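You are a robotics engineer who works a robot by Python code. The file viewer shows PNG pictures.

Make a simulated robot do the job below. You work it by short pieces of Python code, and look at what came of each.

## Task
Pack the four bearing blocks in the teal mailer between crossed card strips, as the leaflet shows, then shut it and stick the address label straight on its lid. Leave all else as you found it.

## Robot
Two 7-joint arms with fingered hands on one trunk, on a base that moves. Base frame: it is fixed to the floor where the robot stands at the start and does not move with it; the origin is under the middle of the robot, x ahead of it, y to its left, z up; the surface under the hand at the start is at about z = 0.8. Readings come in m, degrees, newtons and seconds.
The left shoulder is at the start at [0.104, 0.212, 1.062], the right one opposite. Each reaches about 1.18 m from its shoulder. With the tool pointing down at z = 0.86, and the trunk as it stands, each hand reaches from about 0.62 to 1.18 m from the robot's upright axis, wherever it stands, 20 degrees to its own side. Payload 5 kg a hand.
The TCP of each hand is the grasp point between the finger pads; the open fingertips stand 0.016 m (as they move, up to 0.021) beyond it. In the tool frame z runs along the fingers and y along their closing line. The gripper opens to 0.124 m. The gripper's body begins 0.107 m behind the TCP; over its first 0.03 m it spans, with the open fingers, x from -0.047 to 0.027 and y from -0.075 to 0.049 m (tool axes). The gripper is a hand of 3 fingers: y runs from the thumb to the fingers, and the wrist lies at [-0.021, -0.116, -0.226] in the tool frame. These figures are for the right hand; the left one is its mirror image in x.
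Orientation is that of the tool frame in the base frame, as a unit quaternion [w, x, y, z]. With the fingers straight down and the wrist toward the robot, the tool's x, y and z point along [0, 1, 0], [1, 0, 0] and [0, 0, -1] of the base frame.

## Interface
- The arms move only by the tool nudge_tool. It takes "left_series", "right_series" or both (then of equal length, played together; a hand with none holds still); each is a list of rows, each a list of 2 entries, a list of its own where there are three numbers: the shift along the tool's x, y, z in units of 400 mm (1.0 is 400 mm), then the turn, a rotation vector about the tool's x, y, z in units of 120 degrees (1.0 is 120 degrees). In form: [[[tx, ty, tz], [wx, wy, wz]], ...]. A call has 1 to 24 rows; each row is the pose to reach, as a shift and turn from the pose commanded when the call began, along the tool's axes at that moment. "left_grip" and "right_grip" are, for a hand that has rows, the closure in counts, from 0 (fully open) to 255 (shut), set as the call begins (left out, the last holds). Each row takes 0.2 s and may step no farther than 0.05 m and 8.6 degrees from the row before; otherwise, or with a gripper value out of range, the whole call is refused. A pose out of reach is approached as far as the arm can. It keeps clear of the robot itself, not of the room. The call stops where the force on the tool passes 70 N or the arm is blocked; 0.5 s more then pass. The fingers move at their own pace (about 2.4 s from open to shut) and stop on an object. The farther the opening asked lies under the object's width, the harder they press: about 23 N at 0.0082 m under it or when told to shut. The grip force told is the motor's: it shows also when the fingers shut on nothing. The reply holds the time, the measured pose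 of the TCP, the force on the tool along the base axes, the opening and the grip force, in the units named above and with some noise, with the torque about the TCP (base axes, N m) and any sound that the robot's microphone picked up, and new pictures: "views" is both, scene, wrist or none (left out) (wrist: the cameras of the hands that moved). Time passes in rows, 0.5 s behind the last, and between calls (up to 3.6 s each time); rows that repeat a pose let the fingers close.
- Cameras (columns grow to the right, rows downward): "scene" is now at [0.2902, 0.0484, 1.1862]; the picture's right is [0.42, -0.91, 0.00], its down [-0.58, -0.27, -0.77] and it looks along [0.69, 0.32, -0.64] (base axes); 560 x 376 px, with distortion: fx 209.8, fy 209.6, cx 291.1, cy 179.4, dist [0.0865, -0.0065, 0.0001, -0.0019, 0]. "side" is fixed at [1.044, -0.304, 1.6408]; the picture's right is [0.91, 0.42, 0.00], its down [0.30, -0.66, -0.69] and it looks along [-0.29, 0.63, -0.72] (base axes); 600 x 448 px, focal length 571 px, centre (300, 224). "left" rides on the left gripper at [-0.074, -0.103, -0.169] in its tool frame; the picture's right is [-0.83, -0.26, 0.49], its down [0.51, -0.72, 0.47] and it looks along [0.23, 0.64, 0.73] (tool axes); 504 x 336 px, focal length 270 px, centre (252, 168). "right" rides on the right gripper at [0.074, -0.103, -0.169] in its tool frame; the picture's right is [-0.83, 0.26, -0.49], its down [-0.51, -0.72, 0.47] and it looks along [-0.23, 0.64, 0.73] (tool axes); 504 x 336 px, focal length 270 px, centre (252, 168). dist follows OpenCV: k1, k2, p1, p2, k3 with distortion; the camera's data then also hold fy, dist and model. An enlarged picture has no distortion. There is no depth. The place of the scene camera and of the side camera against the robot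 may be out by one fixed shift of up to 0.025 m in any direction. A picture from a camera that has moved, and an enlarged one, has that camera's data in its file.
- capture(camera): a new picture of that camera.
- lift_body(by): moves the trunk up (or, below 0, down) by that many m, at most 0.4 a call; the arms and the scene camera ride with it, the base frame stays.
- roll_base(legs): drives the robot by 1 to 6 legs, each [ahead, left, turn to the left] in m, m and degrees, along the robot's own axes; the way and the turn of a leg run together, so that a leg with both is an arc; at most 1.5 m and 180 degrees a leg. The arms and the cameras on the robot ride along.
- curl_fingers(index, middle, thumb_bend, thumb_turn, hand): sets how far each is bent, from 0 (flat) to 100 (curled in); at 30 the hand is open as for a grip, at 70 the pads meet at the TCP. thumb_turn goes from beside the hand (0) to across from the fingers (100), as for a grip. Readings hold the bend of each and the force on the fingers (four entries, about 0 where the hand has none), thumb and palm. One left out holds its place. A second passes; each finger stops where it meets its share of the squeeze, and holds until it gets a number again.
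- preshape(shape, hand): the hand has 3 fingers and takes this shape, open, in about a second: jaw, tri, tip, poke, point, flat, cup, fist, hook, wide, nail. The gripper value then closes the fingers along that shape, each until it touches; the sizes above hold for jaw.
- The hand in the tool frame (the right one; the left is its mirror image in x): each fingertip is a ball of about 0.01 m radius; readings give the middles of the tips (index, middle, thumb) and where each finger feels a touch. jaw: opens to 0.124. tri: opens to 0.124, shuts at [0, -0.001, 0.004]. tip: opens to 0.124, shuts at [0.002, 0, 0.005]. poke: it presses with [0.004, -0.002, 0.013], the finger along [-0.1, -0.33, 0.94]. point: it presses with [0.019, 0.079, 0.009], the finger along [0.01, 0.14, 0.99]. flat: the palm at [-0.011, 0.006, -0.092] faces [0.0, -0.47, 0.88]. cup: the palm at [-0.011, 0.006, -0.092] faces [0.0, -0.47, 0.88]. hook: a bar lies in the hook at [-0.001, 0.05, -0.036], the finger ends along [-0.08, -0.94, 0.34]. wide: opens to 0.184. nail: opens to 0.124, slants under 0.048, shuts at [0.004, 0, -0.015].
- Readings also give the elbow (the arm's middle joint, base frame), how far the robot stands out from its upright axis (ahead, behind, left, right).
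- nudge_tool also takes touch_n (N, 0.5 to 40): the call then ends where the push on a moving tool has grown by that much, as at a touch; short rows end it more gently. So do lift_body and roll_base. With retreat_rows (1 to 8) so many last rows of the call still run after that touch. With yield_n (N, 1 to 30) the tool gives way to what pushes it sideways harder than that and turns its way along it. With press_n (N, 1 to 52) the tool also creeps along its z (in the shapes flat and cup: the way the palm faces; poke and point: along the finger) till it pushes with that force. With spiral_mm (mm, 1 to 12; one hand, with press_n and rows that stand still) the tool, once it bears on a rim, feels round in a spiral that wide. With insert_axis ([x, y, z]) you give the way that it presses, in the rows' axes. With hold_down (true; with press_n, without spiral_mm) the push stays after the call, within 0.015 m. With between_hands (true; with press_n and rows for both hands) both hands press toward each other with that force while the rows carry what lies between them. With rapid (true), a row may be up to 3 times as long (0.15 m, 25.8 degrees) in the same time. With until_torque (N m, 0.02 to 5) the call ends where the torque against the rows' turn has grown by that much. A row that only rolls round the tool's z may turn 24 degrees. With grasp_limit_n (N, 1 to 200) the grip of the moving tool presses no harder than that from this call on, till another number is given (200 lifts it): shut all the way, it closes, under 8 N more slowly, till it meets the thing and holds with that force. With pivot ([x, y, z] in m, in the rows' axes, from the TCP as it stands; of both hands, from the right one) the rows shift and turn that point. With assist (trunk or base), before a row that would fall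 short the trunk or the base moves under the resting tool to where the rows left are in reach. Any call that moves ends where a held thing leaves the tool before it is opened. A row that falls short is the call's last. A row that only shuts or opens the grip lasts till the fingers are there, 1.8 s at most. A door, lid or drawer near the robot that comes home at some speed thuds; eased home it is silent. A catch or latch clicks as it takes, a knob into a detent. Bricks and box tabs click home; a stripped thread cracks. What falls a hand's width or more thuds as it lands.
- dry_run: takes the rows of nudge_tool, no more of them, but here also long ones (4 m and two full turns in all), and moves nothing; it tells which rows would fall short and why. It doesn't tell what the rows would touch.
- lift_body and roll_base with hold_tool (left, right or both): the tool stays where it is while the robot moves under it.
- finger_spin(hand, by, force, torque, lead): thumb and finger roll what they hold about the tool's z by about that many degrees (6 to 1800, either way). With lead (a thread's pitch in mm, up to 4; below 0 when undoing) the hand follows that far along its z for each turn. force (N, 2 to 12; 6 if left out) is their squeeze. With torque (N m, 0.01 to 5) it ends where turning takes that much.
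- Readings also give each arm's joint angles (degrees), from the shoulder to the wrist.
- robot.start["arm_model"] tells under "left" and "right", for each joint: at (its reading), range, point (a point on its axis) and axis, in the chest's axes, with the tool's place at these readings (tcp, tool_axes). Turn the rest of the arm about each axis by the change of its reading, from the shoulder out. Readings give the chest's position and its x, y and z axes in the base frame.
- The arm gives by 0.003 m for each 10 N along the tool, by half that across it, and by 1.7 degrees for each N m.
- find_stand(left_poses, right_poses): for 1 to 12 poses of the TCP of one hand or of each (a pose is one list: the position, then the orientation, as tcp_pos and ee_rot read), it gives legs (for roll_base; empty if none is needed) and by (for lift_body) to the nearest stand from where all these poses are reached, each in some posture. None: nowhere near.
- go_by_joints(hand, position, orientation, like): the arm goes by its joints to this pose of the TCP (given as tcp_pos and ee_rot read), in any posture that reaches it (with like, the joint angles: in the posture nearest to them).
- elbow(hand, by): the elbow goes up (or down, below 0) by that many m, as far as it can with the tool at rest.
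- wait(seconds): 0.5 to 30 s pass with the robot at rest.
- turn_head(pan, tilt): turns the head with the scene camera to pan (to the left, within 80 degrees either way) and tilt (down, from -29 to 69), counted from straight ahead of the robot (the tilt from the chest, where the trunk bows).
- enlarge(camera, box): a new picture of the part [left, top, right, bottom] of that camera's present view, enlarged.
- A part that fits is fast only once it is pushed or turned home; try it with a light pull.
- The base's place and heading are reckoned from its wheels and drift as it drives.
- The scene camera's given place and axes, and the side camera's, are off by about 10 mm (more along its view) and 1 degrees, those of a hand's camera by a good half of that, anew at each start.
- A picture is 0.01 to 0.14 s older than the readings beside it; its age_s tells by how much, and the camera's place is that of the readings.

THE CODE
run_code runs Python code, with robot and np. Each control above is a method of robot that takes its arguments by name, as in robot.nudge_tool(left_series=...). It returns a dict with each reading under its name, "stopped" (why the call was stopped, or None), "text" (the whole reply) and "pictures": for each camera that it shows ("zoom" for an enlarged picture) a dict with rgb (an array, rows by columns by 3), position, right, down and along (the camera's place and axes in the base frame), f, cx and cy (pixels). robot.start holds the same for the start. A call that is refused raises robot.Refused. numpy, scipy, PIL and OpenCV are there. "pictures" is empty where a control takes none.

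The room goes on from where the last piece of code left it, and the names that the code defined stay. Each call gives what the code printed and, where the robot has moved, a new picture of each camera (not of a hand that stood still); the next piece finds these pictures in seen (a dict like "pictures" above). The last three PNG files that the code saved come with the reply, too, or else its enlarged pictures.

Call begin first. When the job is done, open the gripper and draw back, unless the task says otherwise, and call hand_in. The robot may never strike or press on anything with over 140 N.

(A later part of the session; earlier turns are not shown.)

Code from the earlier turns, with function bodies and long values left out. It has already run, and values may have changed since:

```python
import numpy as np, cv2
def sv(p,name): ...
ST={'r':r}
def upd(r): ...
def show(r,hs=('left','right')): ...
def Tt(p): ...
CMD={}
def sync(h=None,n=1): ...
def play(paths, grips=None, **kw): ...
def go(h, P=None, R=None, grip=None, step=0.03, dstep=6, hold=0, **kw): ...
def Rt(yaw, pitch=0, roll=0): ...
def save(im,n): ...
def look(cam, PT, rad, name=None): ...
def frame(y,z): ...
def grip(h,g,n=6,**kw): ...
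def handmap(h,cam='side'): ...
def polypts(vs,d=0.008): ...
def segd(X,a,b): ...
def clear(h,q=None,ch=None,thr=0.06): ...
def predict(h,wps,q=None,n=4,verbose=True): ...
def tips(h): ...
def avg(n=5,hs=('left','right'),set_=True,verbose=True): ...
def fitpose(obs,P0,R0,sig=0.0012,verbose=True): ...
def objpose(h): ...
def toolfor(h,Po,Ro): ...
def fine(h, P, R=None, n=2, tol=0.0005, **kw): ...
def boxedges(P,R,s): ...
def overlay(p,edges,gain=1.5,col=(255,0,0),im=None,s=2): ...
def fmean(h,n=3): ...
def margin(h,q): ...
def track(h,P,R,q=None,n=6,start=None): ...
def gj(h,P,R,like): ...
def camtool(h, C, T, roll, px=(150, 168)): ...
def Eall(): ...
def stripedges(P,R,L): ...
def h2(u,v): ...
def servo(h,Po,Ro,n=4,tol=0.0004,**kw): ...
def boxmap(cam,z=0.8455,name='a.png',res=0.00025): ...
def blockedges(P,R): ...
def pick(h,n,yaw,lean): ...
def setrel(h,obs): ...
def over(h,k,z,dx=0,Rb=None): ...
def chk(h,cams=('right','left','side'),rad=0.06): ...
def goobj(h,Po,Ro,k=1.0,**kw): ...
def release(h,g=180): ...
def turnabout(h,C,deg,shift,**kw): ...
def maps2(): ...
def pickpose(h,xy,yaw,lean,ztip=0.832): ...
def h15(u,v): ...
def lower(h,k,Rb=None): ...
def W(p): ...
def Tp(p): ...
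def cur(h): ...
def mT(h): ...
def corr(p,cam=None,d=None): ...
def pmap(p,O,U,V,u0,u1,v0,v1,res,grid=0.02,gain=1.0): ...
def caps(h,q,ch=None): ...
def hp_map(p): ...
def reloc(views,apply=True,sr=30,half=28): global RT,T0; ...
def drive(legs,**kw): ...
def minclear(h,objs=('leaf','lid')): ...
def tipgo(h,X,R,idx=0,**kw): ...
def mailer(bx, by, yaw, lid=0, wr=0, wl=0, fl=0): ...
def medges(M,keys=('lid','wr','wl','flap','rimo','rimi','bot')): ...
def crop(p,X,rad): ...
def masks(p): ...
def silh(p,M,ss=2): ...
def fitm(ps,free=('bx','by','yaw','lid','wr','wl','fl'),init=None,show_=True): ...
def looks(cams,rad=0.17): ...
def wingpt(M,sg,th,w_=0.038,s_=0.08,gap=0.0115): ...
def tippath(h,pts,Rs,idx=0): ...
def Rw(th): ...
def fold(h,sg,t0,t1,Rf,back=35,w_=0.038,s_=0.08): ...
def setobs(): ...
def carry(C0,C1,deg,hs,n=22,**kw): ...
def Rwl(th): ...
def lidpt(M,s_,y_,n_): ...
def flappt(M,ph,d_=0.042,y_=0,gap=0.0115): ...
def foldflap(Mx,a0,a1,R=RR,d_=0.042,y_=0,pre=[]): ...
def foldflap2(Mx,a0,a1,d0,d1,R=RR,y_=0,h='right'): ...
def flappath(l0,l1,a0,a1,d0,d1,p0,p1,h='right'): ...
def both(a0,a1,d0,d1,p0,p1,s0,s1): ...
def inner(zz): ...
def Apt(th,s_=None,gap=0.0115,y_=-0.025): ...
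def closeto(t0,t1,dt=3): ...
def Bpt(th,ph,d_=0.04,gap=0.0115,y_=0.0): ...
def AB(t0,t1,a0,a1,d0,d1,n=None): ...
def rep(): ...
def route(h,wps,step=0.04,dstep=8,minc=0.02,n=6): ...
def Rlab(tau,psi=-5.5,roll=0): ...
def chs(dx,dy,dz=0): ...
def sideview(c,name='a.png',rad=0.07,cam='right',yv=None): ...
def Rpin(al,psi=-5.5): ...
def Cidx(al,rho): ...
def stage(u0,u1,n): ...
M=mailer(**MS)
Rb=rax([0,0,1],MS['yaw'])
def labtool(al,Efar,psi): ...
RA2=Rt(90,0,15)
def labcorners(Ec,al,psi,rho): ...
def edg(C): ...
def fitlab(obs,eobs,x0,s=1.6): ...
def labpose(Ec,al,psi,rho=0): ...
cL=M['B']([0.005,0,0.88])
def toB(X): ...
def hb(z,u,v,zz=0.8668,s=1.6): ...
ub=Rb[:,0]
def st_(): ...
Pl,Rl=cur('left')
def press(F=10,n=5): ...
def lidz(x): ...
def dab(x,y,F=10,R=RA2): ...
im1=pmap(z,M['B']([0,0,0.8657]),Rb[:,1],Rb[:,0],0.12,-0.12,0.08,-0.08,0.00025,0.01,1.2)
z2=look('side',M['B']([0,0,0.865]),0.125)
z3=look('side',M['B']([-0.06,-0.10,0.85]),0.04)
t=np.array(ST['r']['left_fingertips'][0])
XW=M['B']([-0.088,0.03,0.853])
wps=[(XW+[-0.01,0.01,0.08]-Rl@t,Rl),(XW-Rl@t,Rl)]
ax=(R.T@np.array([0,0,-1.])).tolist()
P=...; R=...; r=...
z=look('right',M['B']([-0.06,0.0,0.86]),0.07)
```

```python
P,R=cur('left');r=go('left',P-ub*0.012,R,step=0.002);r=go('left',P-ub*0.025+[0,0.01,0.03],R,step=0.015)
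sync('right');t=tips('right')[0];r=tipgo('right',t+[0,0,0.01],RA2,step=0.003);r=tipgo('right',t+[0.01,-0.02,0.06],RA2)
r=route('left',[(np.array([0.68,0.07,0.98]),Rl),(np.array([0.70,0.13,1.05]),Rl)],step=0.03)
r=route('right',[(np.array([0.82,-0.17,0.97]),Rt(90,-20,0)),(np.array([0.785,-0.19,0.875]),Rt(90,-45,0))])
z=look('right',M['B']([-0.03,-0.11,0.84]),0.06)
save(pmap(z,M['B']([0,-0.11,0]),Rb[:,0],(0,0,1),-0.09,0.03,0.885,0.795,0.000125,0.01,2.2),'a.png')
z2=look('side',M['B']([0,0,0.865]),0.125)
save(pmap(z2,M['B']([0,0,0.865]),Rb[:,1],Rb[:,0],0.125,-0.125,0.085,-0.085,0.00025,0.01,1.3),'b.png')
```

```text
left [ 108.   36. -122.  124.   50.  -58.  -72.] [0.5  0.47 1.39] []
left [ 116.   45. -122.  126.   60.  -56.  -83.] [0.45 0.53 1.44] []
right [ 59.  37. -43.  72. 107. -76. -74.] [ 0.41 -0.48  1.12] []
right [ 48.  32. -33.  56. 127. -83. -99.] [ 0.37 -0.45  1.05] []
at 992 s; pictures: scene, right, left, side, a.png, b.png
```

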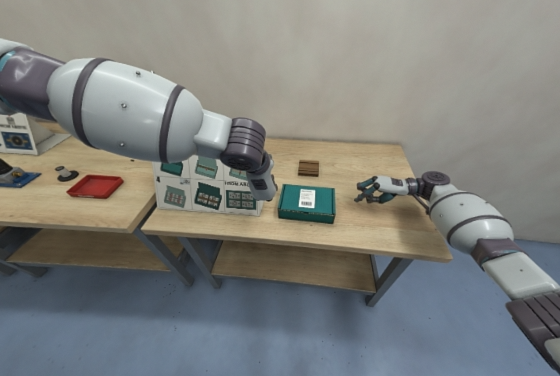

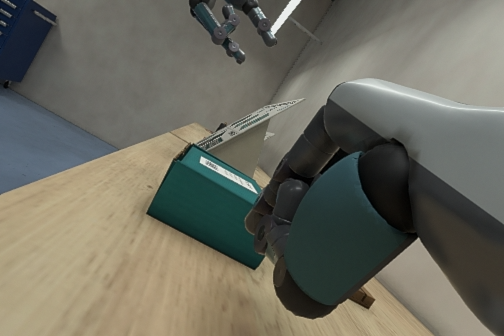

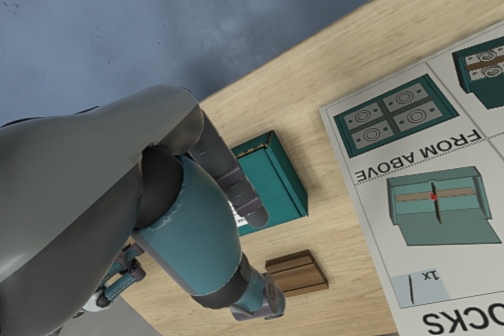

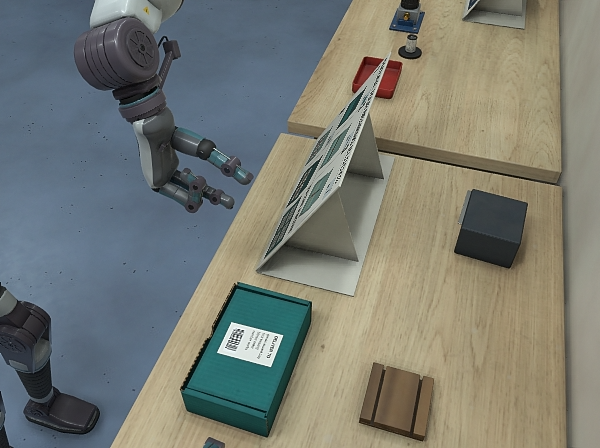

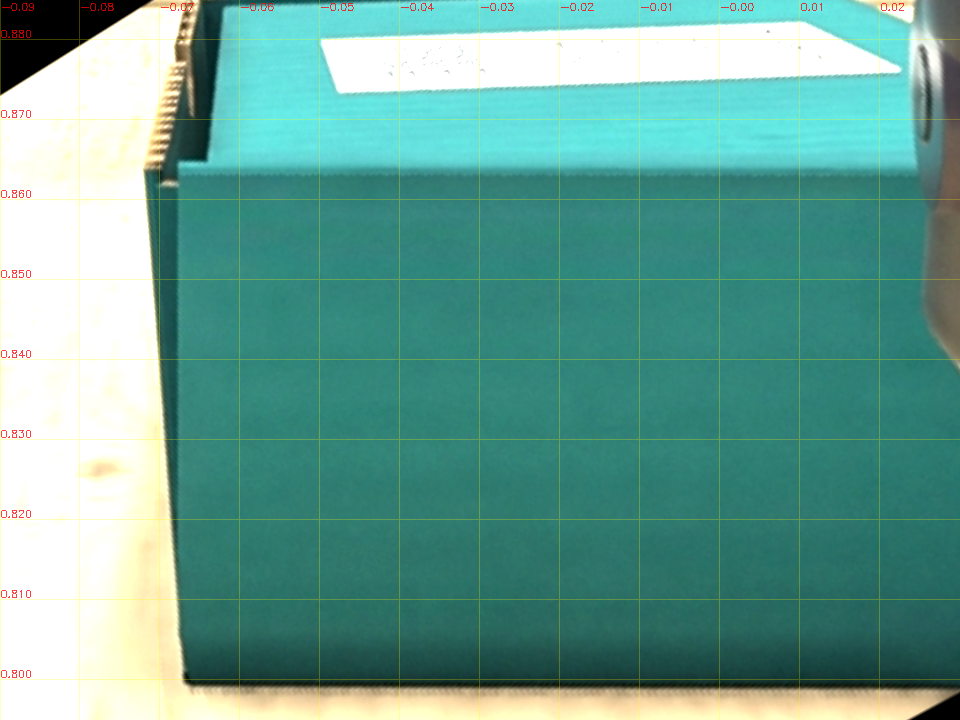

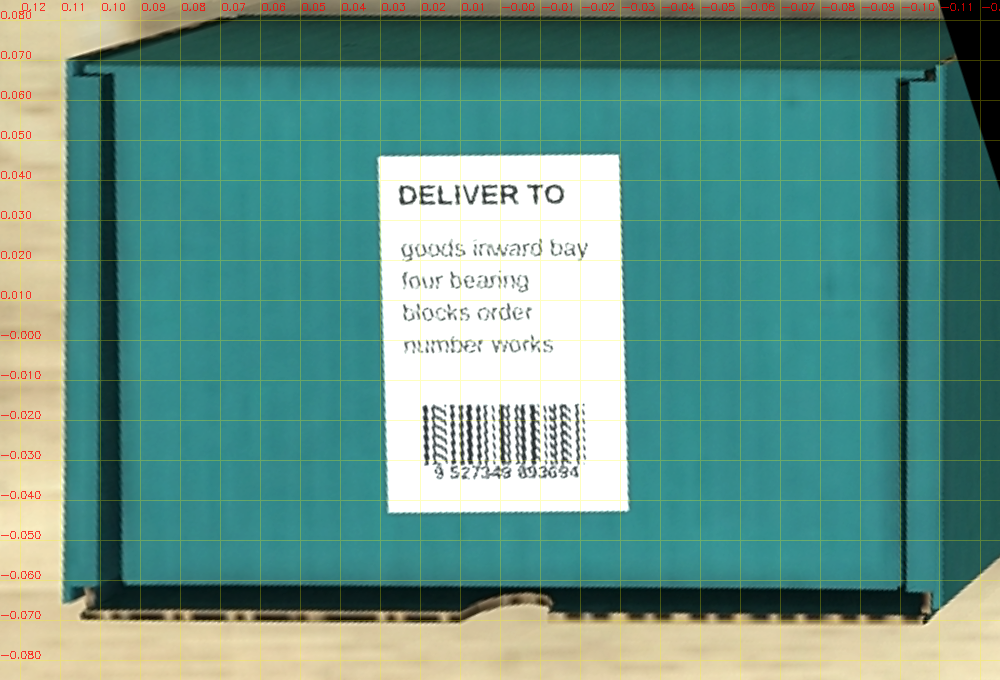

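```python
r=route('right',[(np.array([0.82,-0.15,0.96]),Rt(90,-15,5)),(M['B']([0.03,-0.045,0.92]),RA2)])
r=tipgo('right',M['B']([0.03,-0.045,0.886]),RA2,step=0.015);r=tipgo('right',M['B']([0.03,-0.045,0.8765]),RA2,step=0.003)
t=np.array(ST['r']['left_fingertips'][0]);XW=M['B']([-0.084,-0.022,0.856])
wps=[(XW+[-0.012,0.02,0.08]-Rl@t,Rl),(XW+[-0.008,0,0]-Rl@t,Rl),(XW-Rl@t,Rl)]
r=route('left',wps,step=0.025,minc=0.01);print(toB(tips('left')[0]),toB(tips('left')[2]),r['left_finger forces'])
P,R=cur('right');ax=(R.T@np.array([0,0,-1.])).tolist()
r=upd(robot.nudge_tool(right_series=[[[0,0,0],[0,0,0]]]*6,press_n=11,hold_down=True,insert_axis=ax));print(r['right_finger forces'],toB(tips('right')[0]))
for i in range(11):
    P,R=cur('left');r=go('left',P+ub*0.002,R,step=0.001,hold=1);print(toB(tips('left')[0]),r['left_finger forces'][0],r['right_finger forces'][0],toB(tips('right')[0]))
    if r['stopped'] or r['left_finger forces'][0]>8.0 or toB(tips('left')[0])[0]>-0.0735:break
z=look('right',M['B']([-0.06,-0.03,0.86]),0.07);save(overlay(z,[],gain=1.6,s=1.6),'c.png')
P,R=cur('left');r=go('left',P-ub*0.016,R,step=0.002);r=go('left',P-ub*0.03+[0,0.01,0.03],R,step=0.015)
sync('right');t=tips('right')[0];r=tipgo('right',t+[0,0,0.01],RA2,step=0.003);r=tipgo('right',t+[0.01,-0.02,0.06],RA2)
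r=route('left',[(np.array([0.68,0.07,0.98]),Rl),(np.array([0.70,0.13,1.05]),Rl)],step=0.03)
r=route('right',[(np.array([0.82,-0.17,0.97]),Rt(90,-20,0)),(np.array([0.785,-0.19,0.875]),Rt(90,-45,0))])
z=look('right',M['B']([-0.03,-0.11,0.84]),0.06)
save(pmap(z,M['B']([0,-0.11,0]),Rb[:,0],(0,0,1),-0.09,0.03,0.885,0.795,0.000125,0.01,2.2),'a.png')
z2=look('side',M['B']([0,0,0.865]),0.125)
save(pmap(z2,M['B']([0,0,0.865]),Rb[:,1],Rb[:,0],0.125,-0.125,0.085,-0.085,0.00025,0.01,1.3),'b.png')
```

```text
right [ 63.  34. -48.  69. 105. -79. -70.] [ 0.44 -0.46  1.13] []
right [ 69.  23. -59.  64.  95. -82. -54.] [ 0.5  -0.37  1.14] []
left [ 103.   28. -120.  120.   48.  -60.  -66.] [0.53 0.41 1.36] []
left [  95.   23. -122.  112.   41.  -58.  -64.] [0.55 0.38 1.3 ] []
left [  96.   23. -122.  111.   42.  -57.  -65.] [0.55 0.38 1.3 ] []
[-0.0846 -0.0219  0.855 ] [-0.0548 -0.0199  0.9098] [0.1, 0.1, 0.1, 0.1, 0.0, 0.0]
[9.4, 0.0, 0.0, 0.0, 0.0, 0.0] [ 0.0308 -0.0446  0.8757]
[-0.0831 -0.0205  0.8556] 0.0 12.0 [ 0.03   -0.052   0.8761]
[-0.0804 -0.0201  0.8565] 0.0 11.5 [ 0.03   -0.0526  0.8764]
[-0.0785 -0.0201  0.8557] 0.1 10.6 [ 0.0302 -0.0524  0.8761]
[-0.0777 -0.0214  0.8533] 2.8 9.2 [ 0.0302 -0.0524  0.8761]
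[-0.0761 -0.0228  0.8534] 4.2 11.1 [ 0.0292 -0.0531  0.8757]
[-0.0741 -0.0217  0.8546] 4.1 12.9 [ 0.0287 -0.0498  0.8748]
[-0.0734 -0.0201  0.8546] 5.6 11.5 [ 0.0297 -0.0464  0.8756]
left [ 108.   36. -122.  124.   50.  -58.  -72.] [0.5  0.47 1.39] []
left [ 116.   45. -122.  126.   60.  -56.  -83.] [0.45 0.53 1.44] []
right [ 59.  37. -43.  72. 108. -76. -75.] [ 0.42 -0.48  1.12] []
right [ 47.  31. -32.  55. 125. -84. -99.] [ 0.37 -0.44  1.05] []
at 1022 s; pictures: scene, left, side, c.png, a.png, b.png
```

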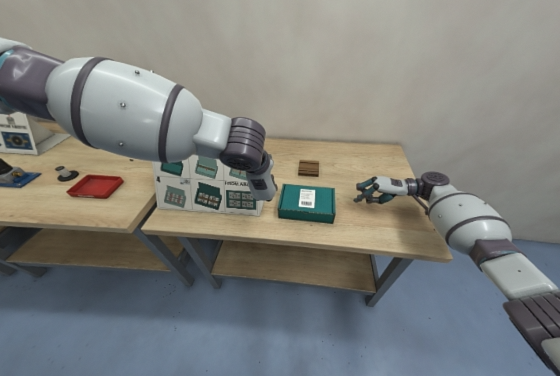

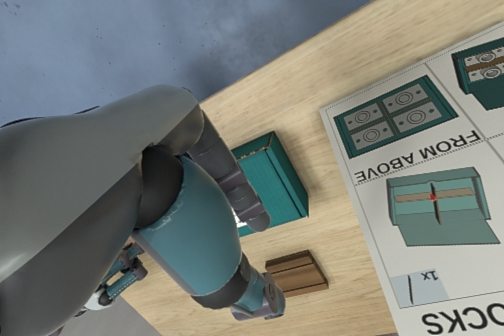

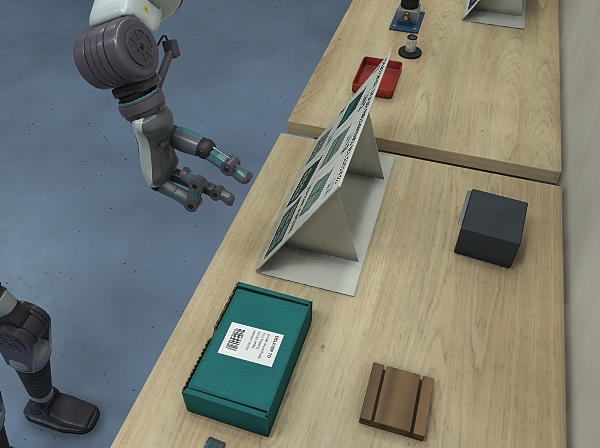

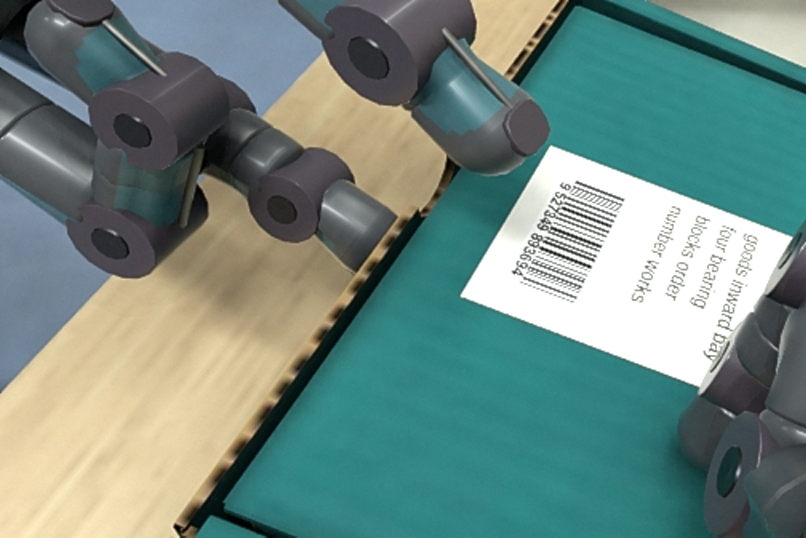

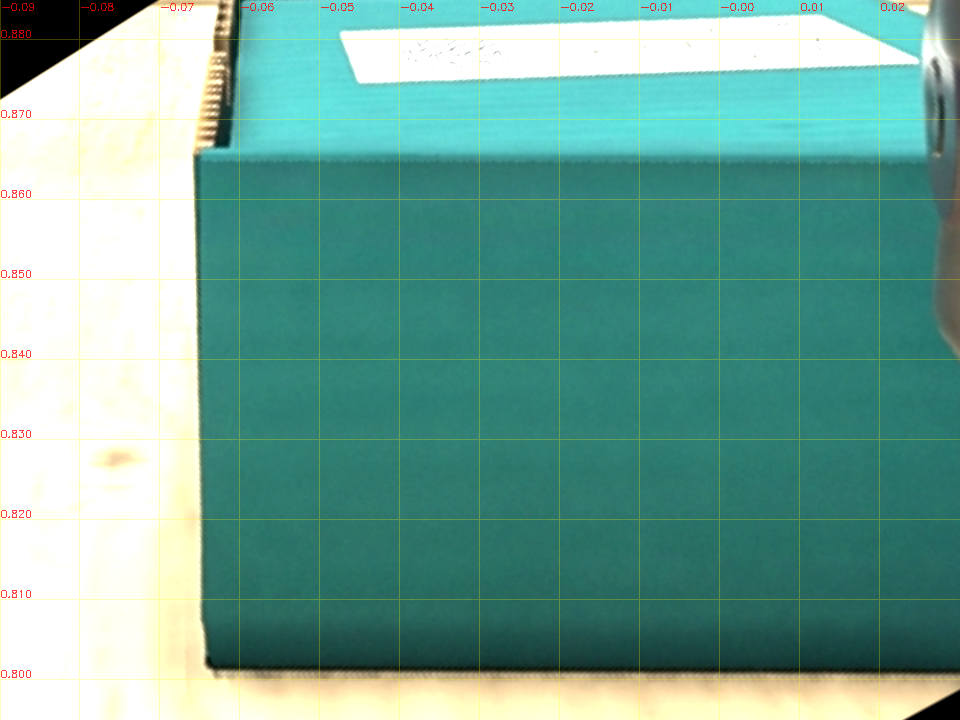

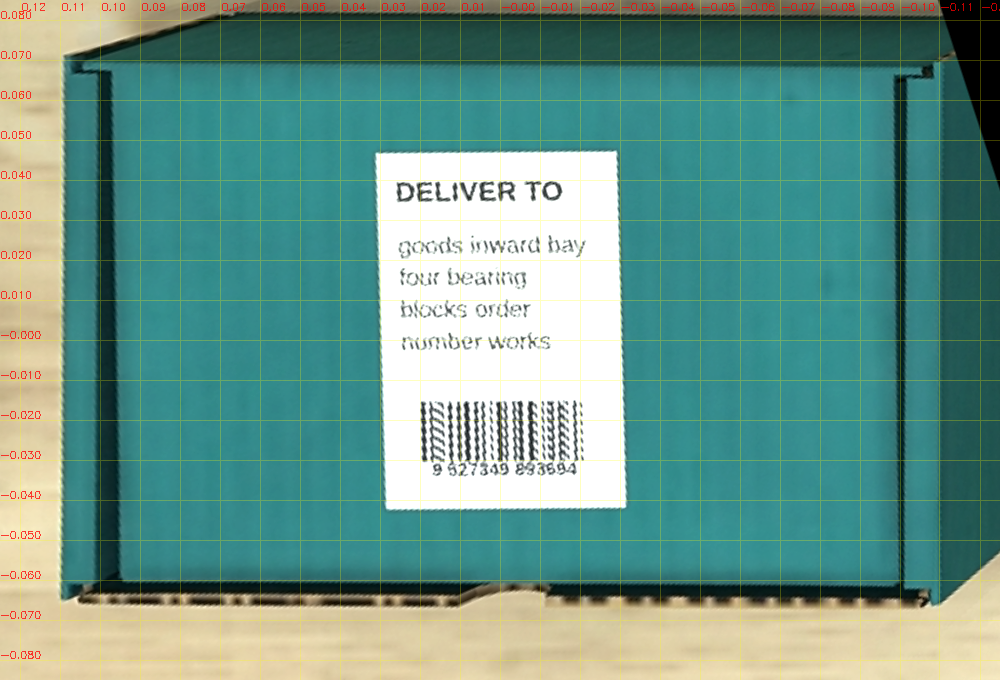

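```python
r=route('right',[(np.array([0.78,-0.24,1.0]),Rt(80,-25,0)),(np.array([0.72,-0.28,1.10]),Rt(50,-5,0))])
r=route('left',[(np.array([0.70,0.10,1.15]),Rl)])
r=play({'left':[CMD['left']]*4,'right':[CMD['right']]*4},{'left':0,'right':0})
for h in('left','right'): r=upd(robot.preshape(shape='jaw',hand=h))
r=drive([[-0.15,0,0]]);r=upd(robot.wait(seconds=12));show(r)
b=robot.capture(camera='side')['pictures']['side']
zz=robot.enlarge(camera='side',box=[150,260,400,447])['pictures']['zoom'];save(np.clip(zz['rgb']*1.25,0,255).astype(np.uint8),'a.png')
zz=robot.enlarge(camera='scene',box=[130,105,380,270])['pictures']['zoom'];sv(zz,'b.png')
```

```text
right [ 50.  47. -36.  83. 114. -69. -70.] [ 0.33 -0.55  1.12] []
right [ 57.  64. -42. 111.  86. -61. -14.] [ 0.28 -0.63  1.22] []
left [ 125.   43. -117.  127.   73.  -60.  -85.] [0.44 0.52 1.5 ] []
None [-0.0674, -0.0056, 6.9] [-0.0684  0.001   0.    ]
stopped: None t 1049.4
left pos [0.5378, 0.1691, 1.1497] F [0.3, -0.7, -0.2] T [-0.02, -0.02, 0.03] w 0.1156 gf 0.0 ff [0.0, 0.0, 0.1, 0.0, 0.1, 0.0] q [125.0, 43.0, -117.0, 127.0, 73.0, -60.0, -85.0] elb [0.2343, 0.5481, 1.4998]
right pos [0.6035, -0.2051, 1.096] F [-0.6, -0.1, -0.7] T [-0.02, 0.02, -0.02] w 0.1179 gf 0.1 ff [0.1, 0.0, 0.1, 0.1, 0.0, 0.0] q [57.0, 64.0, -42.0, 111.0, 86.0, -61.0, -14.0] elb [0.211, -0.6078, 1.224]
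at 1050 s; pictures: scene, right, left, side, a.png, b.png
```

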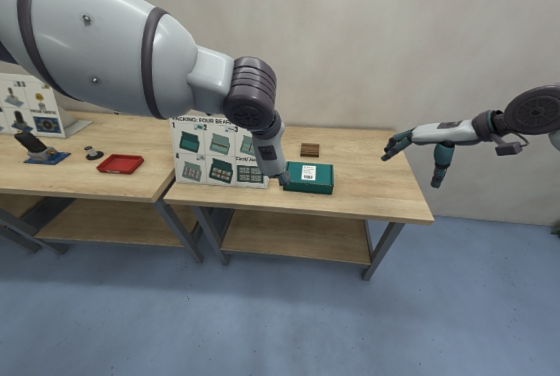

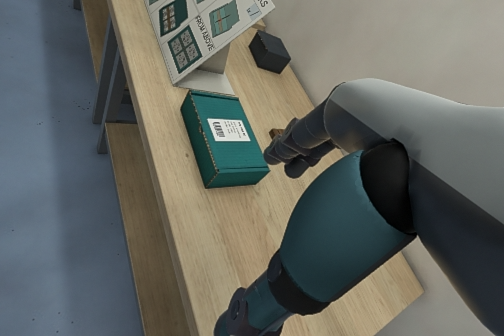

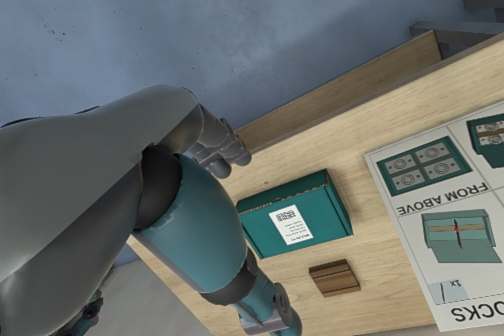

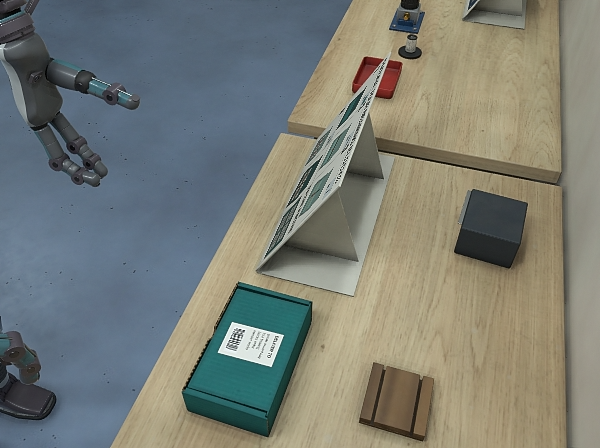

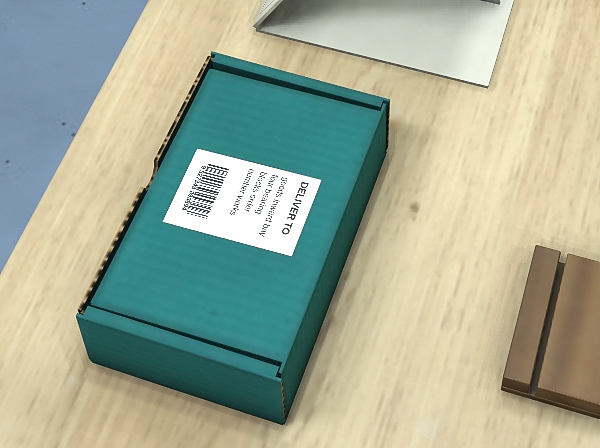

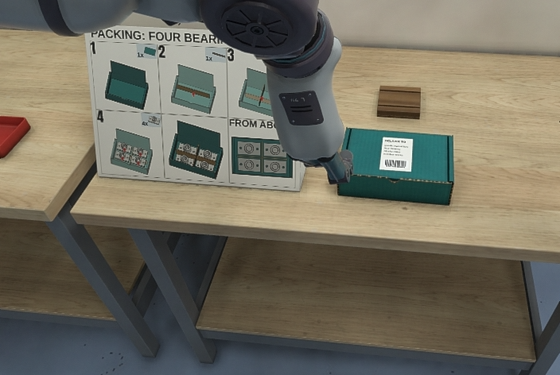

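Request:
hand_in()

```text
Handed in.
```

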